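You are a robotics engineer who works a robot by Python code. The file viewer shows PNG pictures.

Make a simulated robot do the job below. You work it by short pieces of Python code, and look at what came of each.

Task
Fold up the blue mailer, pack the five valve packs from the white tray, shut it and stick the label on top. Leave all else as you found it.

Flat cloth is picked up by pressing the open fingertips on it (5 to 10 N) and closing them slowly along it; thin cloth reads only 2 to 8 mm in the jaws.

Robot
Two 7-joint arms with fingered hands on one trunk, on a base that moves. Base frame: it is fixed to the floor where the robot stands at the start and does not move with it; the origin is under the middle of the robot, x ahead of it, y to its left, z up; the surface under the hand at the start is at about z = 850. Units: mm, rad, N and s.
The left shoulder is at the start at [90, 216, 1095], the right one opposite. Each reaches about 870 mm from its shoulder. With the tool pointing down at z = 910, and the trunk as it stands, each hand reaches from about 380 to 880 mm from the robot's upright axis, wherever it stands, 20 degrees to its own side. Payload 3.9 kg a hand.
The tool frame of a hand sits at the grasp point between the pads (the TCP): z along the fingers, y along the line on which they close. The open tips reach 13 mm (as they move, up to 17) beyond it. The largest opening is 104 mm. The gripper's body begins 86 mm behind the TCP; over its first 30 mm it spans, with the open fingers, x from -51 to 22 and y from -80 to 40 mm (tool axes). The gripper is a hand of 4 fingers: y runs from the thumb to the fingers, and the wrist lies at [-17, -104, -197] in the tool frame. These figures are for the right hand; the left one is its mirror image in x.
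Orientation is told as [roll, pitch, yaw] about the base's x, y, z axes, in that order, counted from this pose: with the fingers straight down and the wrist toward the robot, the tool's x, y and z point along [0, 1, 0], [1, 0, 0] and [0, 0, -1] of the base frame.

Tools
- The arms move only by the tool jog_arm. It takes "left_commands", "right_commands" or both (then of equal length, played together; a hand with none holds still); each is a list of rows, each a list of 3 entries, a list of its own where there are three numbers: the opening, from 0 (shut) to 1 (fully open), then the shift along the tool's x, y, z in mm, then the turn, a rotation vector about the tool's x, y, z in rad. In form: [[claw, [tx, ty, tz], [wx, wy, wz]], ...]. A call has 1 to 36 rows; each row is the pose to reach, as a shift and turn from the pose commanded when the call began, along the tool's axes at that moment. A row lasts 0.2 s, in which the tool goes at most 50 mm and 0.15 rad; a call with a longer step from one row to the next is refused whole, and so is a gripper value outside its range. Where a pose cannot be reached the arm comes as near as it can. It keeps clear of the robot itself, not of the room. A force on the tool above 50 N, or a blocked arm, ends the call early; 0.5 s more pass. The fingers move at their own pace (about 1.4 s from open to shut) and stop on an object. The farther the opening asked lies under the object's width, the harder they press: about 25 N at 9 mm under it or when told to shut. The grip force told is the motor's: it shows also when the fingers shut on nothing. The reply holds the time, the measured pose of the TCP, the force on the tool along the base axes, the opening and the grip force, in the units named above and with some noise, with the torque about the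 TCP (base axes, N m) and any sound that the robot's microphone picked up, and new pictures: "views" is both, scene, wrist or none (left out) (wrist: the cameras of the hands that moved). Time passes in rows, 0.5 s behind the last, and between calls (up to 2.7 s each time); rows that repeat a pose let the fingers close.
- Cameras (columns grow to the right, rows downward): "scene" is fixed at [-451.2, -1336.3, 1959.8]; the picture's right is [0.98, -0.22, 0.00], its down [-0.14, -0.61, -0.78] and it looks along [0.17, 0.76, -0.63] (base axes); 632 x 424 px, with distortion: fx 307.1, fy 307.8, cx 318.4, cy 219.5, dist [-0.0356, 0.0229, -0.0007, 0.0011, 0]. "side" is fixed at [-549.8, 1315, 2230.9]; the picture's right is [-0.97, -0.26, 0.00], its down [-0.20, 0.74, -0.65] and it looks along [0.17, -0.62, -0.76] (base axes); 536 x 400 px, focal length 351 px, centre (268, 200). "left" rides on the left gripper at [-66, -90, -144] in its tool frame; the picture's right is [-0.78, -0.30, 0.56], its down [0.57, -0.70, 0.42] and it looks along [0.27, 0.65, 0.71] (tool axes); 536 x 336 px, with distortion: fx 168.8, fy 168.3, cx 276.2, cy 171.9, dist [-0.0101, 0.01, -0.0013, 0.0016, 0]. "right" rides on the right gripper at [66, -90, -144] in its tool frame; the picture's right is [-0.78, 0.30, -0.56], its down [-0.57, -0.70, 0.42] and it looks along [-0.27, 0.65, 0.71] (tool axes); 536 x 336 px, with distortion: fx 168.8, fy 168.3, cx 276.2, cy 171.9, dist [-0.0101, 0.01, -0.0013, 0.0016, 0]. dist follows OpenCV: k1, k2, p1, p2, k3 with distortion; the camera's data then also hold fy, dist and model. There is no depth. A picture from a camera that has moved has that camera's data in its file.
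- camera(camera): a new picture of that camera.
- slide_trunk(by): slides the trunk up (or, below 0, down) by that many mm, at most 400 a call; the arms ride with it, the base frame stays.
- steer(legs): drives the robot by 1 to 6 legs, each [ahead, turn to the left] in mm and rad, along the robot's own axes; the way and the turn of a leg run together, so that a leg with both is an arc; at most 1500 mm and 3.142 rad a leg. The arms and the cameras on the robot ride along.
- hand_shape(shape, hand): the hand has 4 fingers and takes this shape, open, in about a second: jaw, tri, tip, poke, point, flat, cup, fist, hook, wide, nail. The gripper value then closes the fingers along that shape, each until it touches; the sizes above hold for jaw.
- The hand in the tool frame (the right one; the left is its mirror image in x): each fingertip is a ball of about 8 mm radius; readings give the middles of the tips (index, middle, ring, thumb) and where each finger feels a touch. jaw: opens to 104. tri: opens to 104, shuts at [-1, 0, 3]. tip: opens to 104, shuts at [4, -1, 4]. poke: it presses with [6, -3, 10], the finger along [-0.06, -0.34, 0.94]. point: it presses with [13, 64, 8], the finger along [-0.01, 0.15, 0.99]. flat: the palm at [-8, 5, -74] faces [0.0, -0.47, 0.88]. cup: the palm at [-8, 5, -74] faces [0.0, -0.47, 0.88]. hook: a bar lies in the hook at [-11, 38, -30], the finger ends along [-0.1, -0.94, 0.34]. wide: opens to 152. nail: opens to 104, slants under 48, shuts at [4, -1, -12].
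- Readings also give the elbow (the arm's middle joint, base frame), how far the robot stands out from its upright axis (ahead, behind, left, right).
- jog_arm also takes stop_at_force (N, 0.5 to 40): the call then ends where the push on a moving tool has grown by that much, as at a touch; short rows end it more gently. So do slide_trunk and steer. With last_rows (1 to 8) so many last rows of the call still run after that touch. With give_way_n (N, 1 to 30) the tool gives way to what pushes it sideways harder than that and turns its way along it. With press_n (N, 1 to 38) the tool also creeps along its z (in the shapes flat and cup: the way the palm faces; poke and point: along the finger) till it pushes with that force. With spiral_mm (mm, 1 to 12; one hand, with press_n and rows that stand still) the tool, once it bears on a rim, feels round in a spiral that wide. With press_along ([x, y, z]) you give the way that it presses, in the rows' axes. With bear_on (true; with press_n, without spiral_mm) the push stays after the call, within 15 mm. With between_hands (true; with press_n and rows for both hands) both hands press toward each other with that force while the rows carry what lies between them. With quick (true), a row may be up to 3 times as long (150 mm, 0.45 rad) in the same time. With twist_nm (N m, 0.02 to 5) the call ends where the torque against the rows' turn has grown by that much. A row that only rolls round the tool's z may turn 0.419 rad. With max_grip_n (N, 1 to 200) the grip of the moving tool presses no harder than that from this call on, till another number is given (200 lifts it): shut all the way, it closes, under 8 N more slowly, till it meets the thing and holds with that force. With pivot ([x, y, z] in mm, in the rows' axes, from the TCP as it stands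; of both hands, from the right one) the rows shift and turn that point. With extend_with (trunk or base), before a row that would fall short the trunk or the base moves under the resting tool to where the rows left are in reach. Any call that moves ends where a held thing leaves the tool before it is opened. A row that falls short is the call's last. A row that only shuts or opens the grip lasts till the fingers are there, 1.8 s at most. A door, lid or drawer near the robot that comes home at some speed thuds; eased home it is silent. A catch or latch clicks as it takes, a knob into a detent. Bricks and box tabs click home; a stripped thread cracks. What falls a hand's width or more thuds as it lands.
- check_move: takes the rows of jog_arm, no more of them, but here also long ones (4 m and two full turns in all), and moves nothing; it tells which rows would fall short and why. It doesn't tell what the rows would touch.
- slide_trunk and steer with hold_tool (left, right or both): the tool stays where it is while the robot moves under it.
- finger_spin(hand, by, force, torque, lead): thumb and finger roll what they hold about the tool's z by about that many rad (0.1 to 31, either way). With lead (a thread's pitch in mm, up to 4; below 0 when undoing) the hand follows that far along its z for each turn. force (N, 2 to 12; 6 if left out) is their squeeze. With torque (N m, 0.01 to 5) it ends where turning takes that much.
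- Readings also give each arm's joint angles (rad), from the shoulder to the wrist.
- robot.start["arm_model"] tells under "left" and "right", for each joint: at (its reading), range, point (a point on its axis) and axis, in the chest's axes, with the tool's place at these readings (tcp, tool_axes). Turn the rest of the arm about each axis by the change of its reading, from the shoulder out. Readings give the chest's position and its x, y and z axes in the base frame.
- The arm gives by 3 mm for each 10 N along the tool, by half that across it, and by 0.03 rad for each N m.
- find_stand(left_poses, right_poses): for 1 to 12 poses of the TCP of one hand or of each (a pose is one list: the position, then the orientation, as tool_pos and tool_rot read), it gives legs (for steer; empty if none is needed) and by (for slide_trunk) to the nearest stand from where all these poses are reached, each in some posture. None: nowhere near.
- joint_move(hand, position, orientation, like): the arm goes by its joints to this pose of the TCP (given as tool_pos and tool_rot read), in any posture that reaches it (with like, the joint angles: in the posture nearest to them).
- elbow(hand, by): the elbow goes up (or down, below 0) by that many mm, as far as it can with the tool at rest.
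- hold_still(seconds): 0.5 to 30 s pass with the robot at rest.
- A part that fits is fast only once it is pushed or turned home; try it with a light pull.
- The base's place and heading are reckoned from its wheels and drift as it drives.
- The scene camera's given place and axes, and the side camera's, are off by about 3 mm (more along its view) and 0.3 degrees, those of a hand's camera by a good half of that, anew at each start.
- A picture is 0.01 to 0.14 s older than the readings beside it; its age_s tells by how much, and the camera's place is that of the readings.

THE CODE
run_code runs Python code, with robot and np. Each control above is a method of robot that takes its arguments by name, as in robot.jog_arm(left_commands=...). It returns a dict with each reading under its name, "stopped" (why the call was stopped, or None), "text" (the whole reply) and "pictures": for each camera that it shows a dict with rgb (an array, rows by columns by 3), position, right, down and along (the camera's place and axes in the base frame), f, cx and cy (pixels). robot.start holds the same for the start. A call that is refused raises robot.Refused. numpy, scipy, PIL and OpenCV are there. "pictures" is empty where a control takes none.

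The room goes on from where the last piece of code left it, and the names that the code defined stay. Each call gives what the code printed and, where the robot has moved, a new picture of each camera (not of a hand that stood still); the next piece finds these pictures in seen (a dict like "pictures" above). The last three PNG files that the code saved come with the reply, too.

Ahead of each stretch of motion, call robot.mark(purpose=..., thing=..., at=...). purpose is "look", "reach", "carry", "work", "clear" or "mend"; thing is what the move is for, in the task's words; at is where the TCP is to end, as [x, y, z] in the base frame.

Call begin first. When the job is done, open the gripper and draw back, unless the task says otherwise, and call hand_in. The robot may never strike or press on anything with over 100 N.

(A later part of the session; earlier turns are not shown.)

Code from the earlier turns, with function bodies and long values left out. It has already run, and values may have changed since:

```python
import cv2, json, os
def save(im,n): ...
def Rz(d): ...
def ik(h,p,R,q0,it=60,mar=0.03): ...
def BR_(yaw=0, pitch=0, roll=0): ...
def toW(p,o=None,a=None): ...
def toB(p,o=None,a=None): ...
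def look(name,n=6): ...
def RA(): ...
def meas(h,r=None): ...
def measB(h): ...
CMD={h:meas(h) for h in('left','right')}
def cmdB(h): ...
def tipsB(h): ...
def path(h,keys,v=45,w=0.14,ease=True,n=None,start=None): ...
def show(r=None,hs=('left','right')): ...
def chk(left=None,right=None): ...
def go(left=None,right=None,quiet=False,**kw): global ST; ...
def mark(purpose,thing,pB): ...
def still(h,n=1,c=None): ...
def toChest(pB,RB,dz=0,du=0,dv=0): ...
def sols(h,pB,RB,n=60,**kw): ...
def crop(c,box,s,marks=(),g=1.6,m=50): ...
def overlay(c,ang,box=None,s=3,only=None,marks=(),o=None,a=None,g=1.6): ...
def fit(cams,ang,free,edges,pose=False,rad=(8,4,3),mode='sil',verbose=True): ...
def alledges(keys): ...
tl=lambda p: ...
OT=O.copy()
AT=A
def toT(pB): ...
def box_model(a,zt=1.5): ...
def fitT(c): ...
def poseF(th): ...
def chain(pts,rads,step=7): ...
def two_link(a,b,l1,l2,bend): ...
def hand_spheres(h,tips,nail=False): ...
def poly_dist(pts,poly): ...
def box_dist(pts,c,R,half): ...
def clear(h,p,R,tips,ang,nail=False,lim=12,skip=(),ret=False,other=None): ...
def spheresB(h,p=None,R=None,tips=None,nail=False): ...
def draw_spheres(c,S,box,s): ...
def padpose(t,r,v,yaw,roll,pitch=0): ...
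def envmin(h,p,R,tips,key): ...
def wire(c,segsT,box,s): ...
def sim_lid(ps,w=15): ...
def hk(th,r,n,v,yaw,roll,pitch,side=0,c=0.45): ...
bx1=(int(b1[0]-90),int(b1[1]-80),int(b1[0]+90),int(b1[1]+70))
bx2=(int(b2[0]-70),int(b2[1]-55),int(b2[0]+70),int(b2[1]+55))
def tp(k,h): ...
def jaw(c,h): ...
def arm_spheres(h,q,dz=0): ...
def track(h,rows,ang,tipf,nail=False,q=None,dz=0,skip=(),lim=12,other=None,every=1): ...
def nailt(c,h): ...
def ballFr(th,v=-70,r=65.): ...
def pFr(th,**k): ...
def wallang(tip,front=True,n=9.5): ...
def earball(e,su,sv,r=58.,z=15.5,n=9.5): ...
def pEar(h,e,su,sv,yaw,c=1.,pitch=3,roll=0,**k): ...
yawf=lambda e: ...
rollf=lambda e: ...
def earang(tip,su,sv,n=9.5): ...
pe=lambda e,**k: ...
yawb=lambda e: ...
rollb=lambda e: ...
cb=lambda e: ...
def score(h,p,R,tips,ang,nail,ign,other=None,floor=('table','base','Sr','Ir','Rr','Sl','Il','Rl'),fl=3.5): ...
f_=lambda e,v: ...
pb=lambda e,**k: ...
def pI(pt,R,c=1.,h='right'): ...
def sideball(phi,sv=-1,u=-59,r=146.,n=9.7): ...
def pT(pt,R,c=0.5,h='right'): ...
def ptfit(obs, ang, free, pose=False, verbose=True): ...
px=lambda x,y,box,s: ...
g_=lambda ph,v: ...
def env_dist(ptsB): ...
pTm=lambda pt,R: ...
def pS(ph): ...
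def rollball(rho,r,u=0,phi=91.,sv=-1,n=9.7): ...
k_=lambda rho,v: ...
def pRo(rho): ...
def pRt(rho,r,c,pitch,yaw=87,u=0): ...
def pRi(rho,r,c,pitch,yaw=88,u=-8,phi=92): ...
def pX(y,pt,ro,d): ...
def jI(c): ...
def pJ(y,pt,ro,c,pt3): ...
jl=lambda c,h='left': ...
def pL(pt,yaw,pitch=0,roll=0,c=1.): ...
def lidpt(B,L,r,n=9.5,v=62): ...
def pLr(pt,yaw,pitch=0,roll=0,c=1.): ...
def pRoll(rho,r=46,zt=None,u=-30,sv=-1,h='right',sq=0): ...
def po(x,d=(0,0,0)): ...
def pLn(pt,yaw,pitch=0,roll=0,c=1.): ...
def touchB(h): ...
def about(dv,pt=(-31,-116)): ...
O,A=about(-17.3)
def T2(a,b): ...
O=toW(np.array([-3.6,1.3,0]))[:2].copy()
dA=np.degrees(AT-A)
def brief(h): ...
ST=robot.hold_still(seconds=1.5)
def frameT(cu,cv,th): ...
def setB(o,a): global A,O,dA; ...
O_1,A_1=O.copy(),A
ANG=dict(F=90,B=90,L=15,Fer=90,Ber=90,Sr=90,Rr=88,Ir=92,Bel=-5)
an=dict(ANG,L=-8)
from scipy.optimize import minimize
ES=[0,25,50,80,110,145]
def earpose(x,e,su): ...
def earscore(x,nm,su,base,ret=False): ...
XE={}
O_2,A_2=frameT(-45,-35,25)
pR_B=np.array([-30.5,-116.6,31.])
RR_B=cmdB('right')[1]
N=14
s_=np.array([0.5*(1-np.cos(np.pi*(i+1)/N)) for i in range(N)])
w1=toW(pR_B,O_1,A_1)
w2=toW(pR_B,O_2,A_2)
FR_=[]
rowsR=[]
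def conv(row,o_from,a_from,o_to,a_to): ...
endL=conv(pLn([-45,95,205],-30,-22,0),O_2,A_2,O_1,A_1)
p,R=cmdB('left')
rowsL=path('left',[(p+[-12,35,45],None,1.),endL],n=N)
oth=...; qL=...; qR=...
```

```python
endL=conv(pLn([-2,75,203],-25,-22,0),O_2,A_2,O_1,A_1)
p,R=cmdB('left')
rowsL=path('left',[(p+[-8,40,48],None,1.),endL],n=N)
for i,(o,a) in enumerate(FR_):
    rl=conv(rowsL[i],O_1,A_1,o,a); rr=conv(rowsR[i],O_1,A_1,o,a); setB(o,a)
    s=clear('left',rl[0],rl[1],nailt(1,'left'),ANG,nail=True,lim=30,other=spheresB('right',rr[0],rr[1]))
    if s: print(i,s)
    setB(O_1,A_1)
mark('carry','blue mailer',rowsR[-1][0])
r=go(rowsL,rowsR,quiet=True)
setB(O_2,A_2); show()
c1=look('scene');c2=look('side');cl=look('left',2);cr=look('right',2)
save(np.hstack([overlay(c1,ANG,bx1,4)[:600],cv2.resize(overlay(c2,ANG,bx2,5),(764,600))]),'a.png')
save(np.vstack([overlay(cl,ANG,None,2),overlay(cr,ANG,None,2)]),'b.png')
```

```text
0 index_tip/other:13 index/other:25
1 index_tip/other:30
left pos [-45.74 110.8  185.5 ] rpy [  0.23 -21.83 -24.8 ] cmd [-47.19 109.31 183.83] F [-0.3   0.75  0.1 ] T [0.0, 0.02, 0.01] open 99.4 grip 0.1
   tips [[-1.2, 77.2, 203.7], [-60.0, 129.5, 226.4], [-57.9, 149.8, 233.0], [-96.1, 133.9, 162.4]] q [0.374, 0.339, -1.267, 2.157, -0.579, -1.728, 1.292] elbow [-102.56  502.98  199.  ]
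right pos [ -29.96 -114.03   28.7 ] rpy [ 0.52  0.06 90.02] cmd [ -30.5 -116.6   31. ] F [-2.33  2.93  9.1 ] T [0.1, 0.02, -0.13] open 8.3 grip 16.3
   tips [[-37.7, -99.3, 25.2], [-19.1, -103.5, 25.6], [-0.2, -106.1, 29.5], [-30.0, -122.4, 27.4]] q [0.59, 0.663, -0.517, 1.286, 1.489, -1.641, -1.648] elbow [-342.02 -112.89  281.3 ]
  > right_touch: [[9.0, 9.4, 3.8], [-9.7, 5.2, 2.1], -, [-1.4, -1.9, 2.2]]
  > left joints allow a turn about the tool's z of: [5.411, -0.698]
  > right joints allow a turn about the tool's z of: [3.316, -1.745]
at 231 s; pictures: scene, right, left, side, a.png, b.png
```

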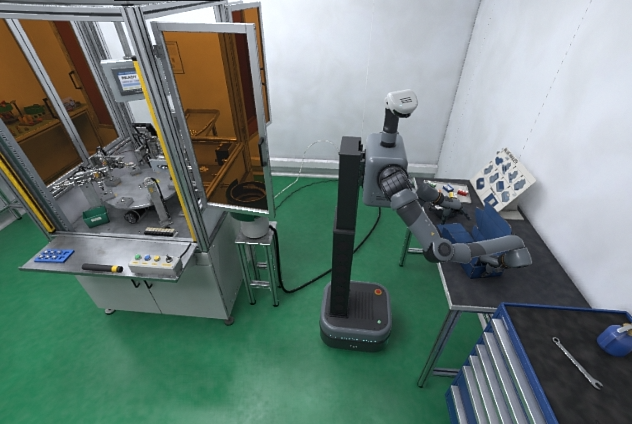

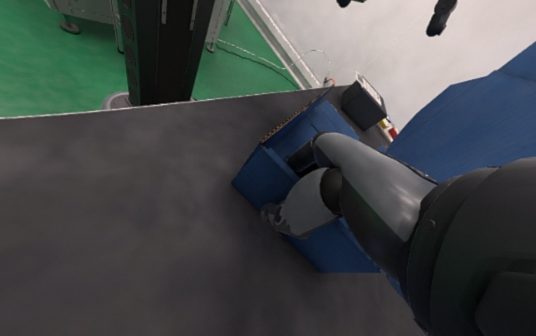

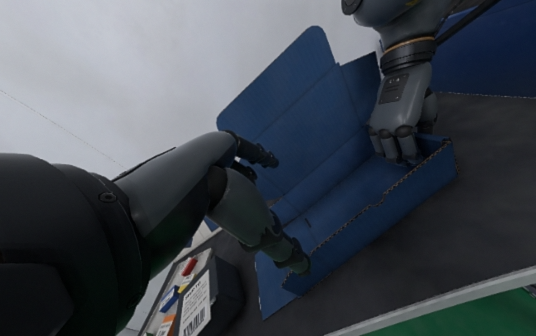

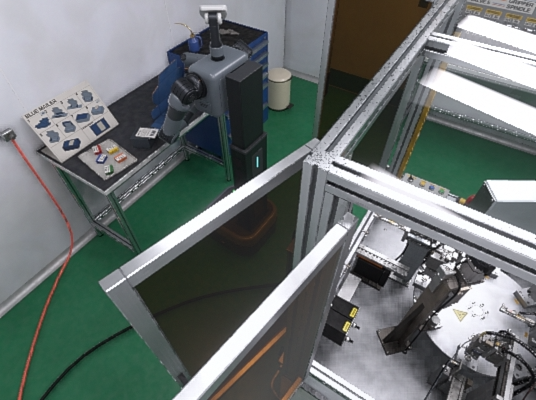

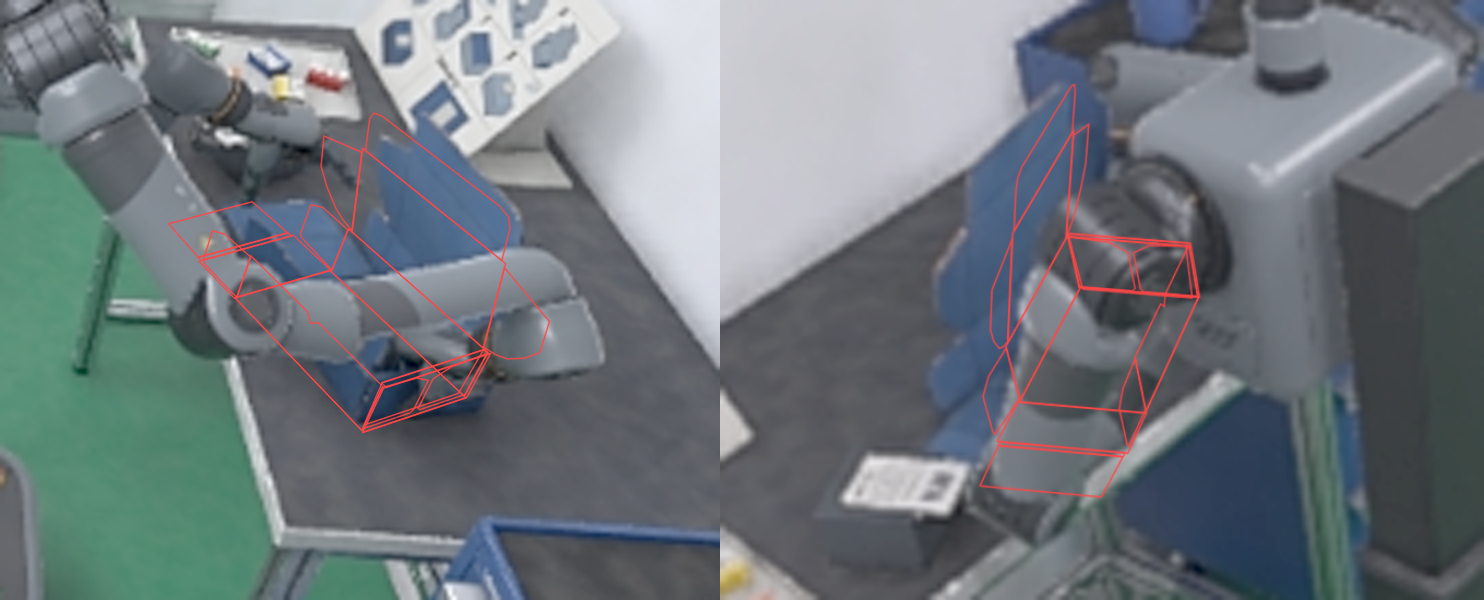

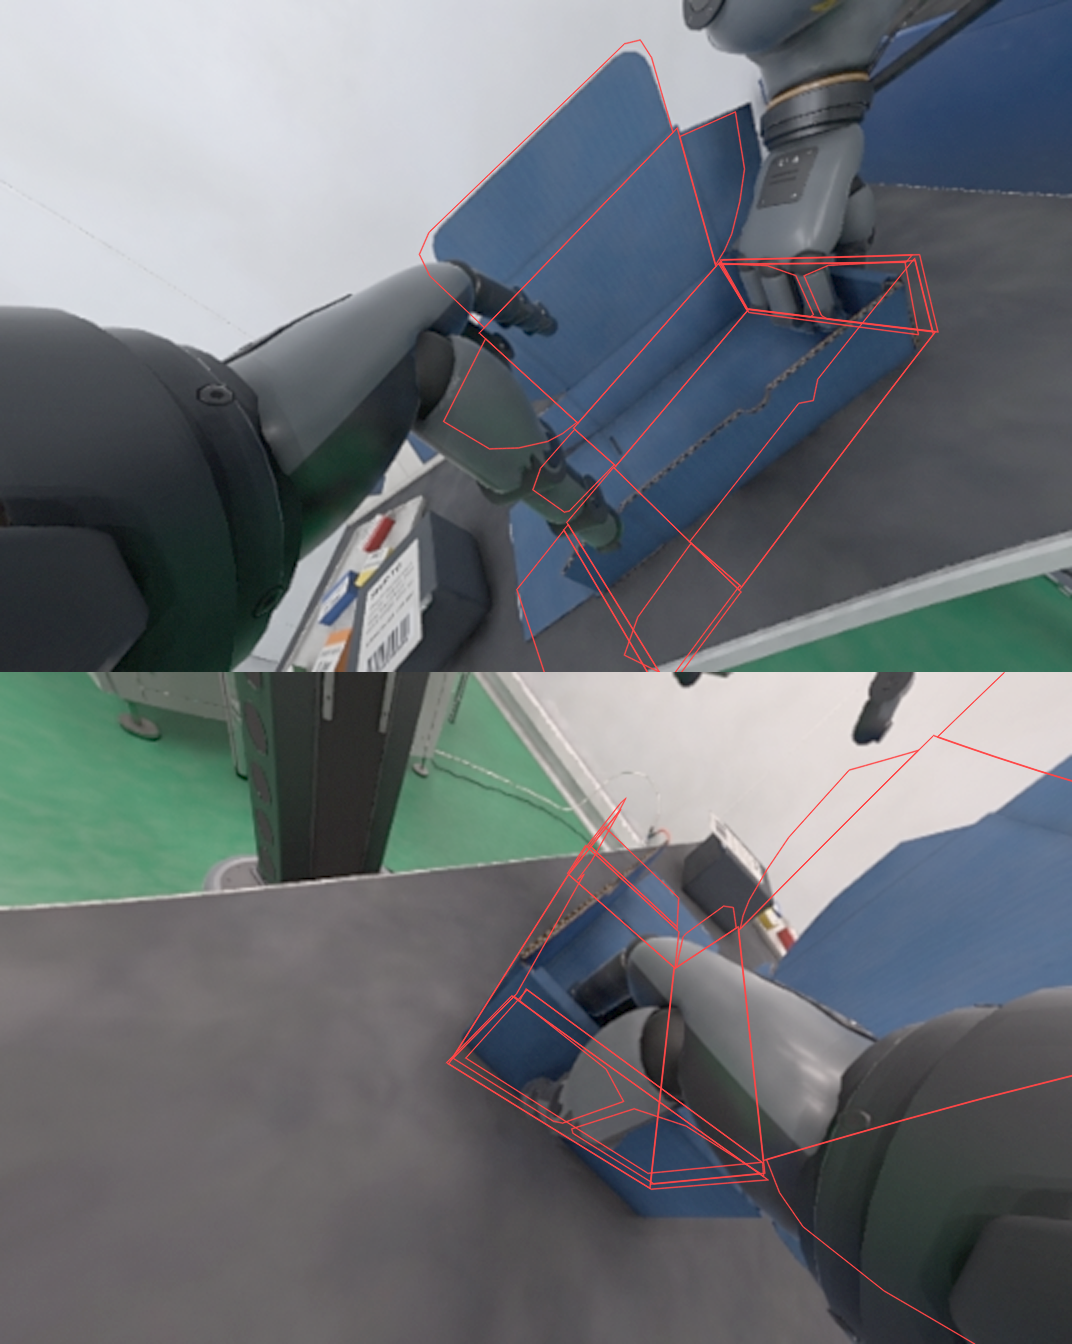

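```python
o,a=about(-17,(-30,-114)); setB(o,a)
ANG['L']=14
an,o,a=fit([cl,c1,c2],ANG,['L'],alledges(['F','L','T','Dl','Dr','Fel','Il','Sl','Sr','Bel']),pose=True,rad=(6,4,3))
setB(o,a); ANG.update(an); print(toT(np.zeros(3)),-dA); show(hs=('right',))
save(np.hstack([overlay(c1,ANG,bx1,4)[:600],cv2.resize(overlay(c2,ANG,bx2,5),(764,600))]),'a.png')
save(np.vstack([overlay(cl,ANG,None,2),overlay(cr,ANG,None,2)]),'b.png')
```

```text
{'L': 13.8} n [91, 88, 61] med 0.65 ('pose', array([-7.3 ,  9.24]), np.float64(3.27))
[-18.68 -25.8    0.  ] 11.27449889113143
right pos [ -29.66 -121.76   28.7 ] rpy [  0.52   0.06 103.74] cmd [ -29.57 -124.39   31.  ] F [-2.96  2.29  9.1 ] T [0.1, 0.04, -0.13] open 8.3 grip 16.3
   tips [[-40.7, -109.3, 25.2], [-21.6, -109.0, 25.6], [-2.6, -107.0, 29.5], [-27.7, -129.9, 27.4]] q [0.59, 0.663, -0.517, 1.286, 1.489, -1.641, -1.648] elbow [-333.08 -194.69  281.3 ]
  > right_touch: [[9.0, 9.4, 3.8], [-9.7, 5.2, 2.1], -, [-1.4, -1.9, 2.2]]
  > left joints allow a turn about the tool's z of: [5.411, -0.698]
  > right joints allow a turn about the tool's z of: [3.316, -1.745]
at 231 s; pictures: a.png, b.png
```

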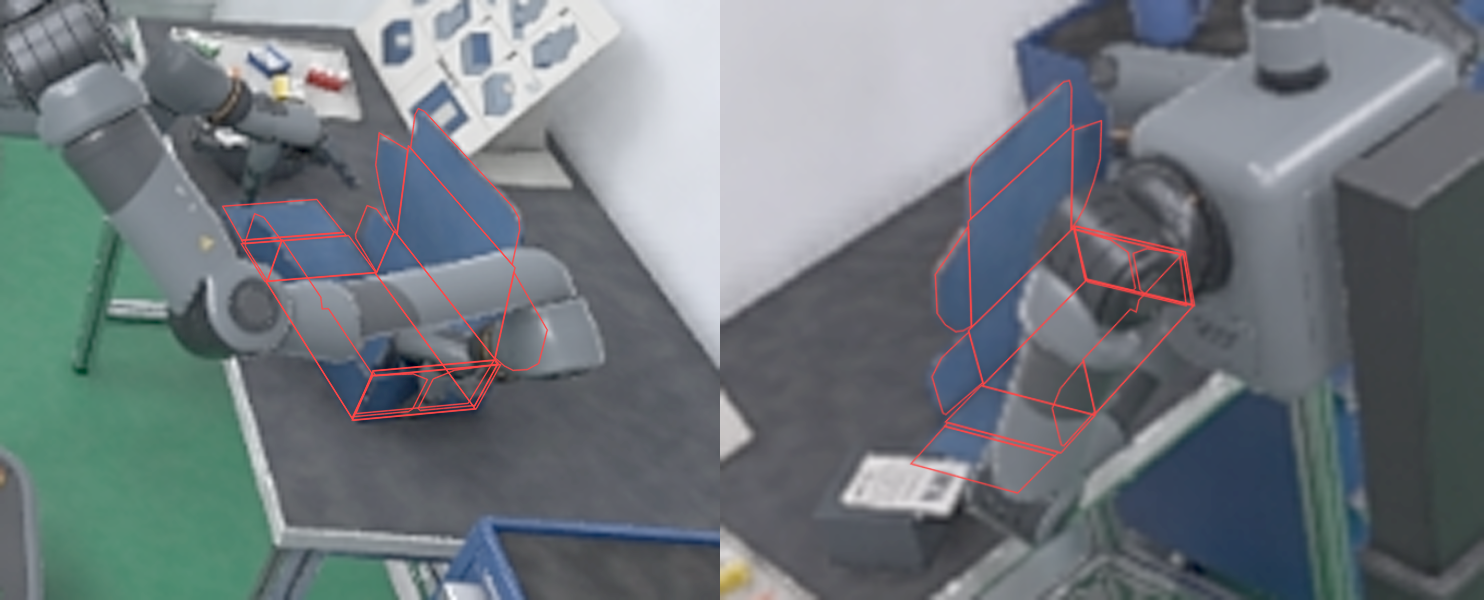

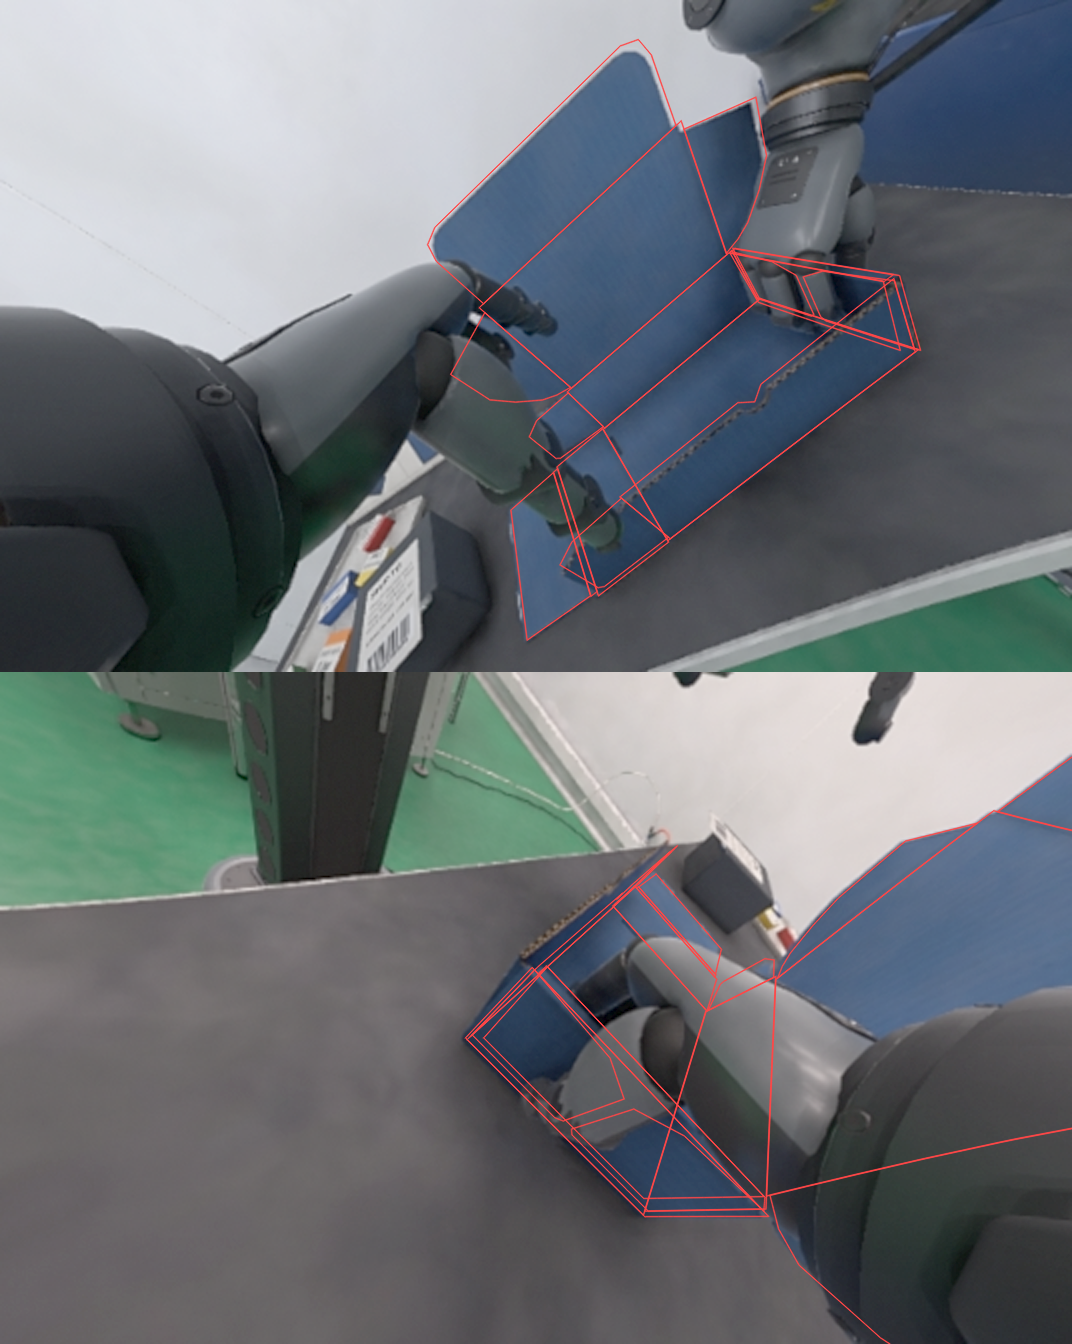

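```python
p,R=cmdB('right')
dT=lambda du,dv,dz=0: Rz(dA)@np.array([du,dv,dz],float)
rows=[(p+[0,0,4],R,0.),(p+dT(-2,-2,7),Rz(1)@R,0.),(p+dT(-5,-5,8),Rz(2.5)@R,0.),(p+dT(-7,-7,8),Rz(3)@R,0.),(p+dT(-7,-7,6),Rz(3)@R,0.)]
mark('carry','blue mailer',rows[-1][0])
r=go(right=rows)
c1=look('scene');c2=look('side');cl=look('left',2);cr=look('right',2)
pm,Rm=measB('right'); t=tipsB('right'); 
d=np.degrees(np.arctan2(t[2][1]-t[0][1],t[2][0]-t[0][0])); print('wall dir',d)
o,a=about(d,(-30,-118)); setB(o+(RA()@dT(-7,-7))[:2],a)
an,o,a=fit([cl,c1,c2],ANG,['L','F'],alledges(['F','L','T','Dl','Dr','Fel','Il','Sl','Sr','Bel']),pose=True,rad=(8,4,3))
setB(o,a); ANG.update(an); print(toT(np.zeros(3)),-dA); show(hs=('right',))
save(np.hstack([overlay(c1,ANG,bx1,4)[:600],cv2.resize(overlay(c2,ANG,bx2,5),(764,600))]),'a.png')
save(np.vstack([overlay(cl,ANG,None,2),overlay(cr,ANG,None,2)]),'b.png')
```

```text
right pos [ -38.02 -128.1    30.2 ] rpy [  0.4   -0.06 107.12] cmd [ -37.8  -129.88   37.  ] F [-0.04  0.4  -0.8 ] T [0.03, -0.06, -0.06] open 9.0 grip 16.2
   tips [[-49.1, -118.4, 27.7], [-30.6, -114.2, 26.0], [-11.7, -110.5, 29.4], [-35.1, -135.9, 28.2]] q [0.581, 0.682, -0.517, 1.307, 1.499, -1.674, -1.693] elbow [-339.29 -198.58  280.9 ]
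  > right_touch: [[8.9, 8.0, 2.6], [-9.7, 4.5, 4.0], [-29.2, 2.8, 0.1], [-2.2, -3.2, 2.3]]
  > right joints allow a turn about the tool's z of: [3.316, -1.745]
wall dir 12.024547295482943
{'L': 12.1, 'F': 86.7} n [94, 75, 73] med 0.49 ('pose', array([ 4.44, -2.72]), np.float64(-1.92))
[-46.   -34.88   0.  ] 21.378304492365874
right pos [ -31.16 -120.93   30.2 ] rpy [ 0.4  -0.06 97.02] cmd [ -31.26 -122.73   37.  ] F [ 0.03  0.4  -0.8 ] T [0.02, -0.06, -0.06] open 9.0 grip 16.2
   tips [[-40.4, -109.5, 27.7], [-21.4, -108.5, 26.0], [-2.1, -108.2, 29.4], [-29.7, -129.1, 28.2]] q [0.581, 0.682, -0.517, 1.307, 1.499, -1.674, -1.693] elbow [-340.13 -137.47  280.9 ]
  > right_touch: [[8.9, 8.0, 2.6], [-9.7, 4.5, 4.0], [-29.2, 2.8, 0.1], [-2.2, -3.2, 2.3]]
  > right joints allow a turn about the tool's z of: [3.316, -1.745]
at 232 s; pictures: scene, right, side, a.png, b.png
```

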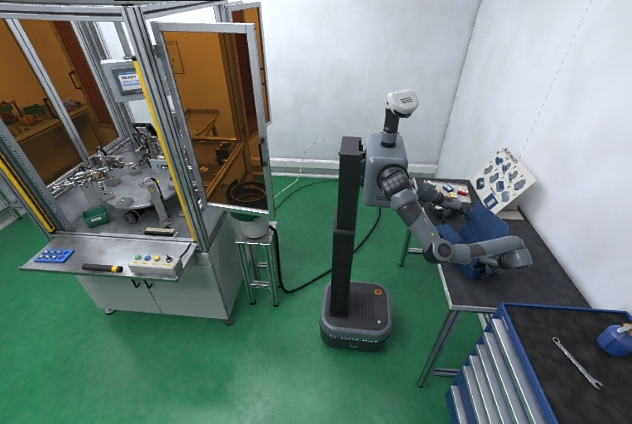

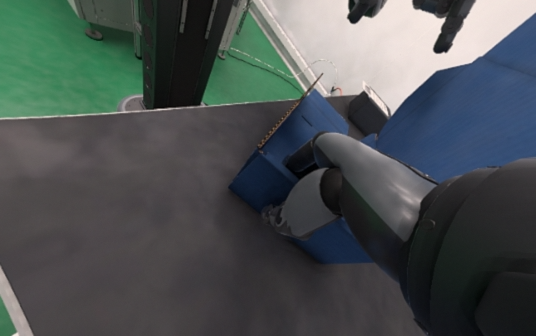

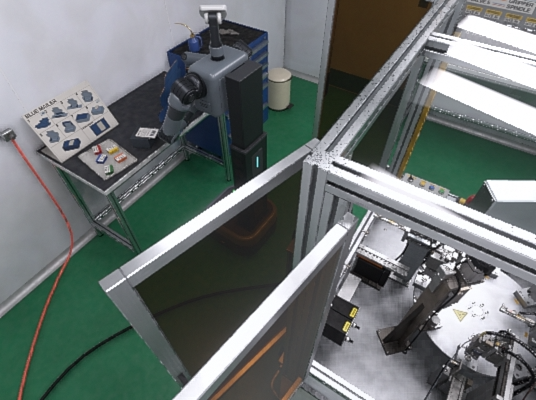

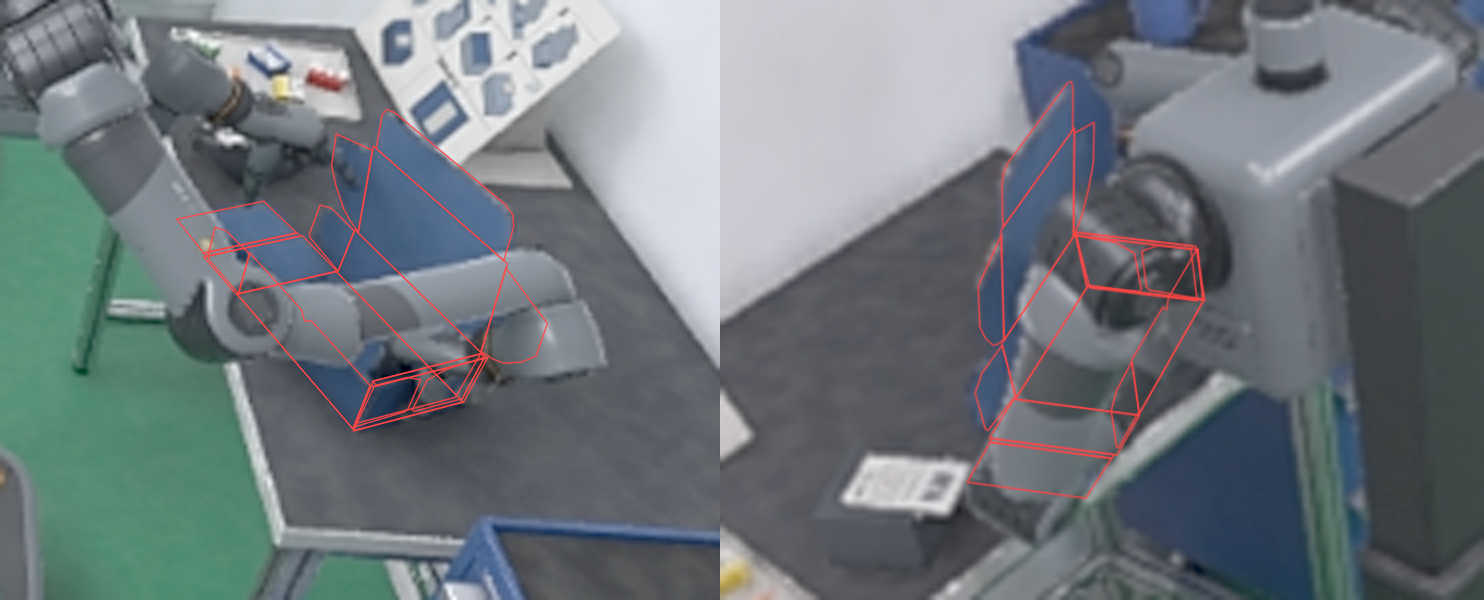

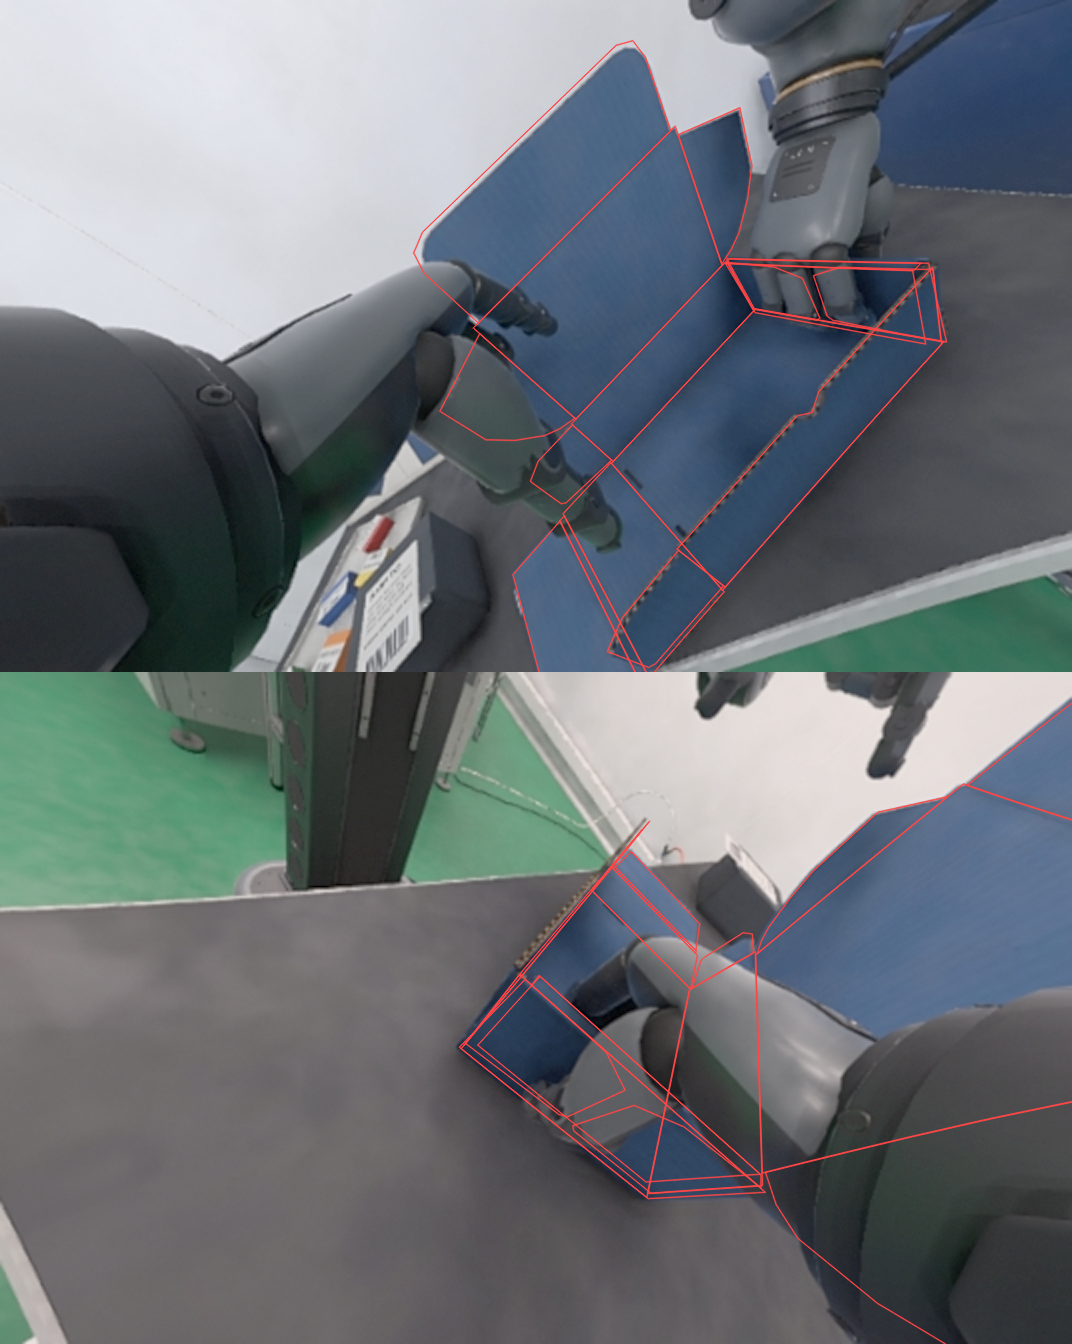

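```python
setB(toW(np.array([0,-2.,0]))[:2],A); ANG['F']=87; ANG['L']=13
CMD['right']=meas('right')
p,R=cmdB('right')
keys=[(p+[0,1,3],R,0.3),(p+[-2,2,45],R,0.42),([-48,-100,108],BR_(78),0.45),([-74,-30,112],BR_(18),0.45),([-79,0,85],BR_(0),0.45),([-79,0,42],BR_(0),0.4)]
rowsR=path('right',keys,v=42,w=0.14)
q=track('right',rowsR,ANG,jaw,lim=14,other=spheresB('left',nail=True))
chk(right=rowsR)
```

```text
0 [ -31. -119.   31.] q [ 0.6  0.7 -0.5  1.3  1.5 -1.7 -1.7]  arm/Dr:32 | index_tip/Ir:-3 middle_tip/Ir:-1 index_tip/Fer:1 ring_tip/Ir:2 thumb_tip/Sr:2 middle_tip/Fer:4 index_tip/Sr:4
1 [ -31. -118.   33.] q [ 0.6  0.7 -0.5  1.3  1.5 -1.7 -1.7]  arm/Dr:33 | index_tip/Ir:7 middle_tip/Ir:10 index_tip/Fer:12 thumb_tip/Sr:12 ring_tip/Ir:12
2 [ -33. -117.   72.] q [ 0.6  0.7 -0.5  1.4  1.5 -1.7 -1.6]   | index_tip/Ir:14
3 [ -38. -113.   93.] q [ 0.5  0.8 -0.4  1.5  1.6 -1.7 -1.4]   | 
4 [ -45. -104.  106.] q [ 0.4  0.8 -0.4  1.7  1.6 -1.6 -1.3]   | 
5 [-50. -96. 109.] q [ 0.4  0.8 -0.3  1.8  1.5 -1.5 -1.1]   | 
6 [-54. -88. 110.] q [ 0.3  0.8 -0.3  1.9  1.5 -1.5 -1. ]   | 
7 [-58. -80. 110.] q [ 0.2  0.8 -0.3  2.   1.4 -1.4 -0.9]   | 
8 [-62. -71. 111.] q [ 0.2  0.8 -0.3  2.   1.3 -1.3 -0.7]   | 
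9 [-65. -62. 111.] q [ 0.1  0.8 -0.3  2.1  1.2 -1.3 -0.5]   | 
10 [-68. -53. 112.] q [ 0.   0.8 -0.3  2.2  1.1 -1.2 -0.4]   | 
11 [-71. -42. 112.] q [-0.   0.8 -0.3  2.2  0.9 -1.2 -0.2]   | 
12 [-74. -32. 112.] q [-0.   0.8 -0.3  2.3  0.7 -1.2 -0. ]   | 
13 [-76. -17. 108.] q [-0.1  0.7 -0.4  2.3  0.5 -1.2  0.1]   | 
14 [-79.  -2.  94.] q [-0.1  0.6 -0.5  2.3  0.3 -1.2  0.3]   | 
15 [-79.   0.  63.] q [-0.2  0.6 -0.5  2.3  0.2 -1.2  0.3]   | 
16 [-79.   0.  42.] q [-0.2  0.6 -0.6  2.2  0.2 -1.1  0.3]   | 
17 rows: every row is in reach
right fingertips at the last pose, as now bent (base frame): [[440.0, -445.0, 888.0], [439.0, -464.0, 887.0], [439.0, -484.0, 891.0], [419.0, -456.0, 889.0]]
at 232 s; pictures: scene, side
```

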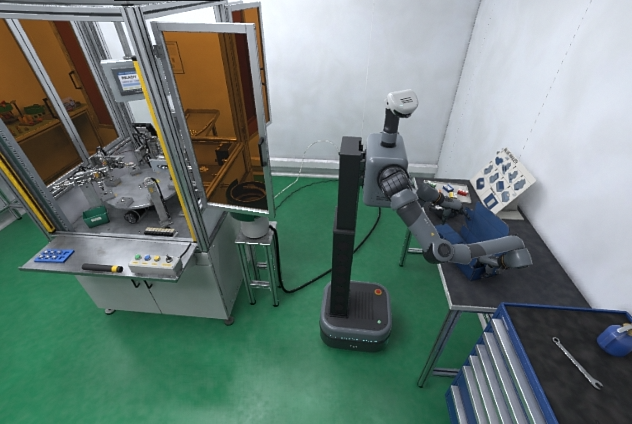

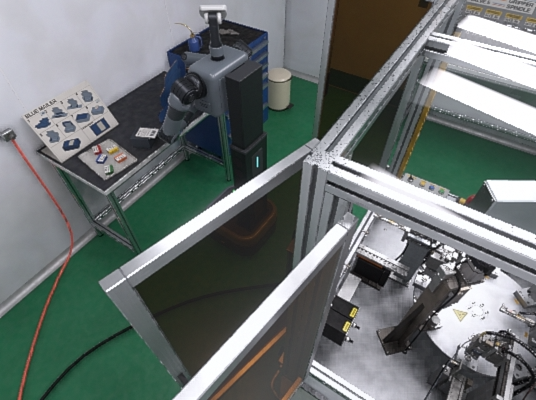

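```python
mark('clear','blue mailer, right wall',cmdB('right')[0])
r=go(right=still('right',1,0.42))
c1=look('scene');c2=look('side');cl=look('left',4);cr=look('right',2)
an,o,a=fit([cl,c1,c2],ANG,['L','F'],alledges(['F','L','T','Dl','Dr','Fel','Il','Sl','Sr','Bel']),pose=True,rad=(5,3,3))
save(np.vstack([crop(cl,(336,90,496,200),7,g=2.2),crop(cr,(210,120,370,270),7,g=2)]),'b.png')
```

```text
right pos [ -31.08 -119.14   30.  ] rpy [ 0.4  -0.06 97.08] cmd [ -31.16 -118.93   30.2 ] F [-0.84  0.96  1.2 ] T [-0.01, 0.02, 0.02] open 42.5 grip 0.1
   tips [[-44.3, -89.9, 26.5], [-23.6, -88.6, 25.9], [-2.9, -85.7, 30.3], [-27.2, -148.8, 27.5]] q [0.583, 0.681, -0.518, 1.304, 1.499, -1.674, -1.695] elbow [-342.97 -135.98  283.3 ]
  > left_mean force: [0.02, -0.03, -0.04]
  > right_mean force: [0.09, 0.03, -0.01]
  > right joints allow a turn about the tool's z of: [3.316, -1.745]
{'L': 12.8, 'F': 85.8} n [88, 73, 74] med 0.63 ('pose', array([-0.66,  0.51]), np.float64(0.4))
at 234 s; pictures: scene, right, side, b.png
```

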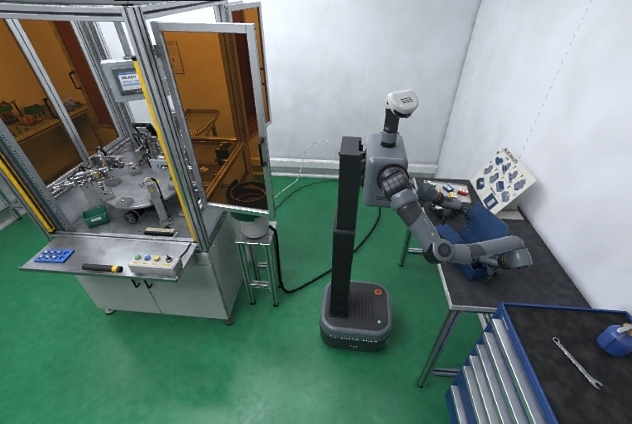

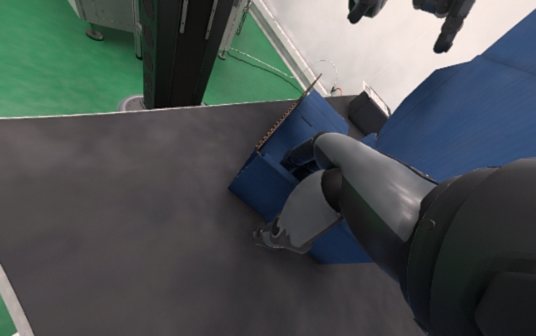

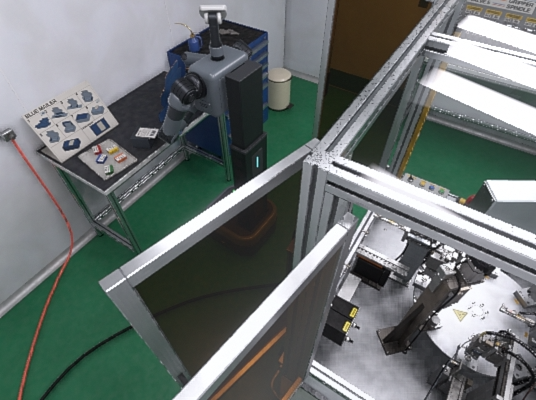

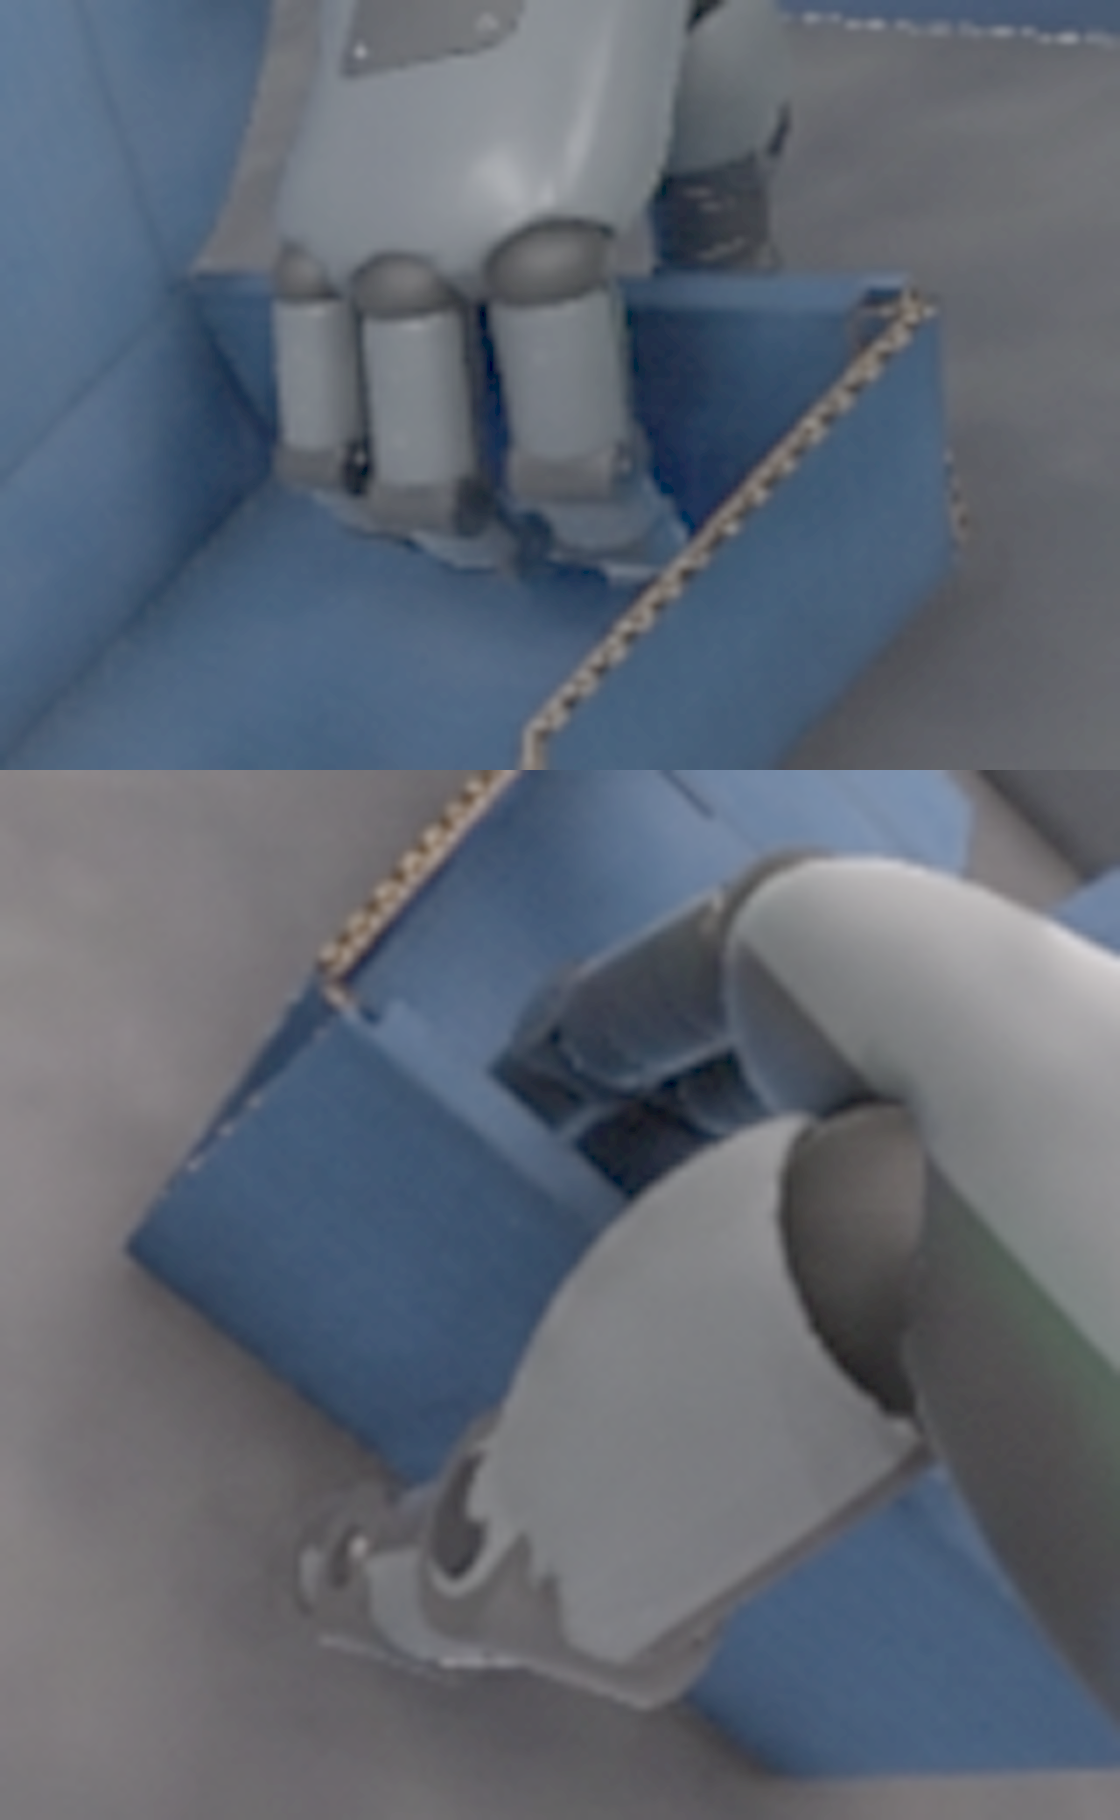

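```python
setB(o,a); ANG['F']=86; ANG['L']=13
p,R=cmdB('right')
keys=[(p+[-1,1,45],R,0.42),([-48,-100,108],BR_(78),0.45),([-74,-30,112],BR_(18),0.45),([-79.5,0,85],BR_(0),0.45),([-79.5,0,42],BR_(0),0.35)]
rowsR=path('right',keys,v=42,w=0.14)
mark('reach','blue mailer, front wall',rowsR[-1][0])
r=go(right=rowsR)
c1=look('scene');c2=look('side');cl=look('left',2);cr=look('right',4)
save(np.vstack([overlay(cl,ANG,None,2),overlay(cr,ANG,None,2)]),'b.png')
```

```text
right pos [-77.7   -0.58  41.  ] rpy [0.06 0.06 0.02] cmd [-79.5  -0.   42. ] F [-0.07  0.41  1.  ] T [0.01, -0.0, -0.02] open 33.8 grip 0.1
   tips [[-52.7, 8.3, 36.4], [-51.3, -11.1, 36.6], [-50.9, -32.6, 40.8], [-102.6, -1.1, 37.8]] q [-0.182, 0.559, -0.534, 2.194, 0.202, -1.098, 0.293] elbow [-530.46  -41.06  202.5 ]
  > right joints allow a turn about the tool's z of: [0.698, -2.967]
at 238 s; pictures: scene, right, side, b.png
```

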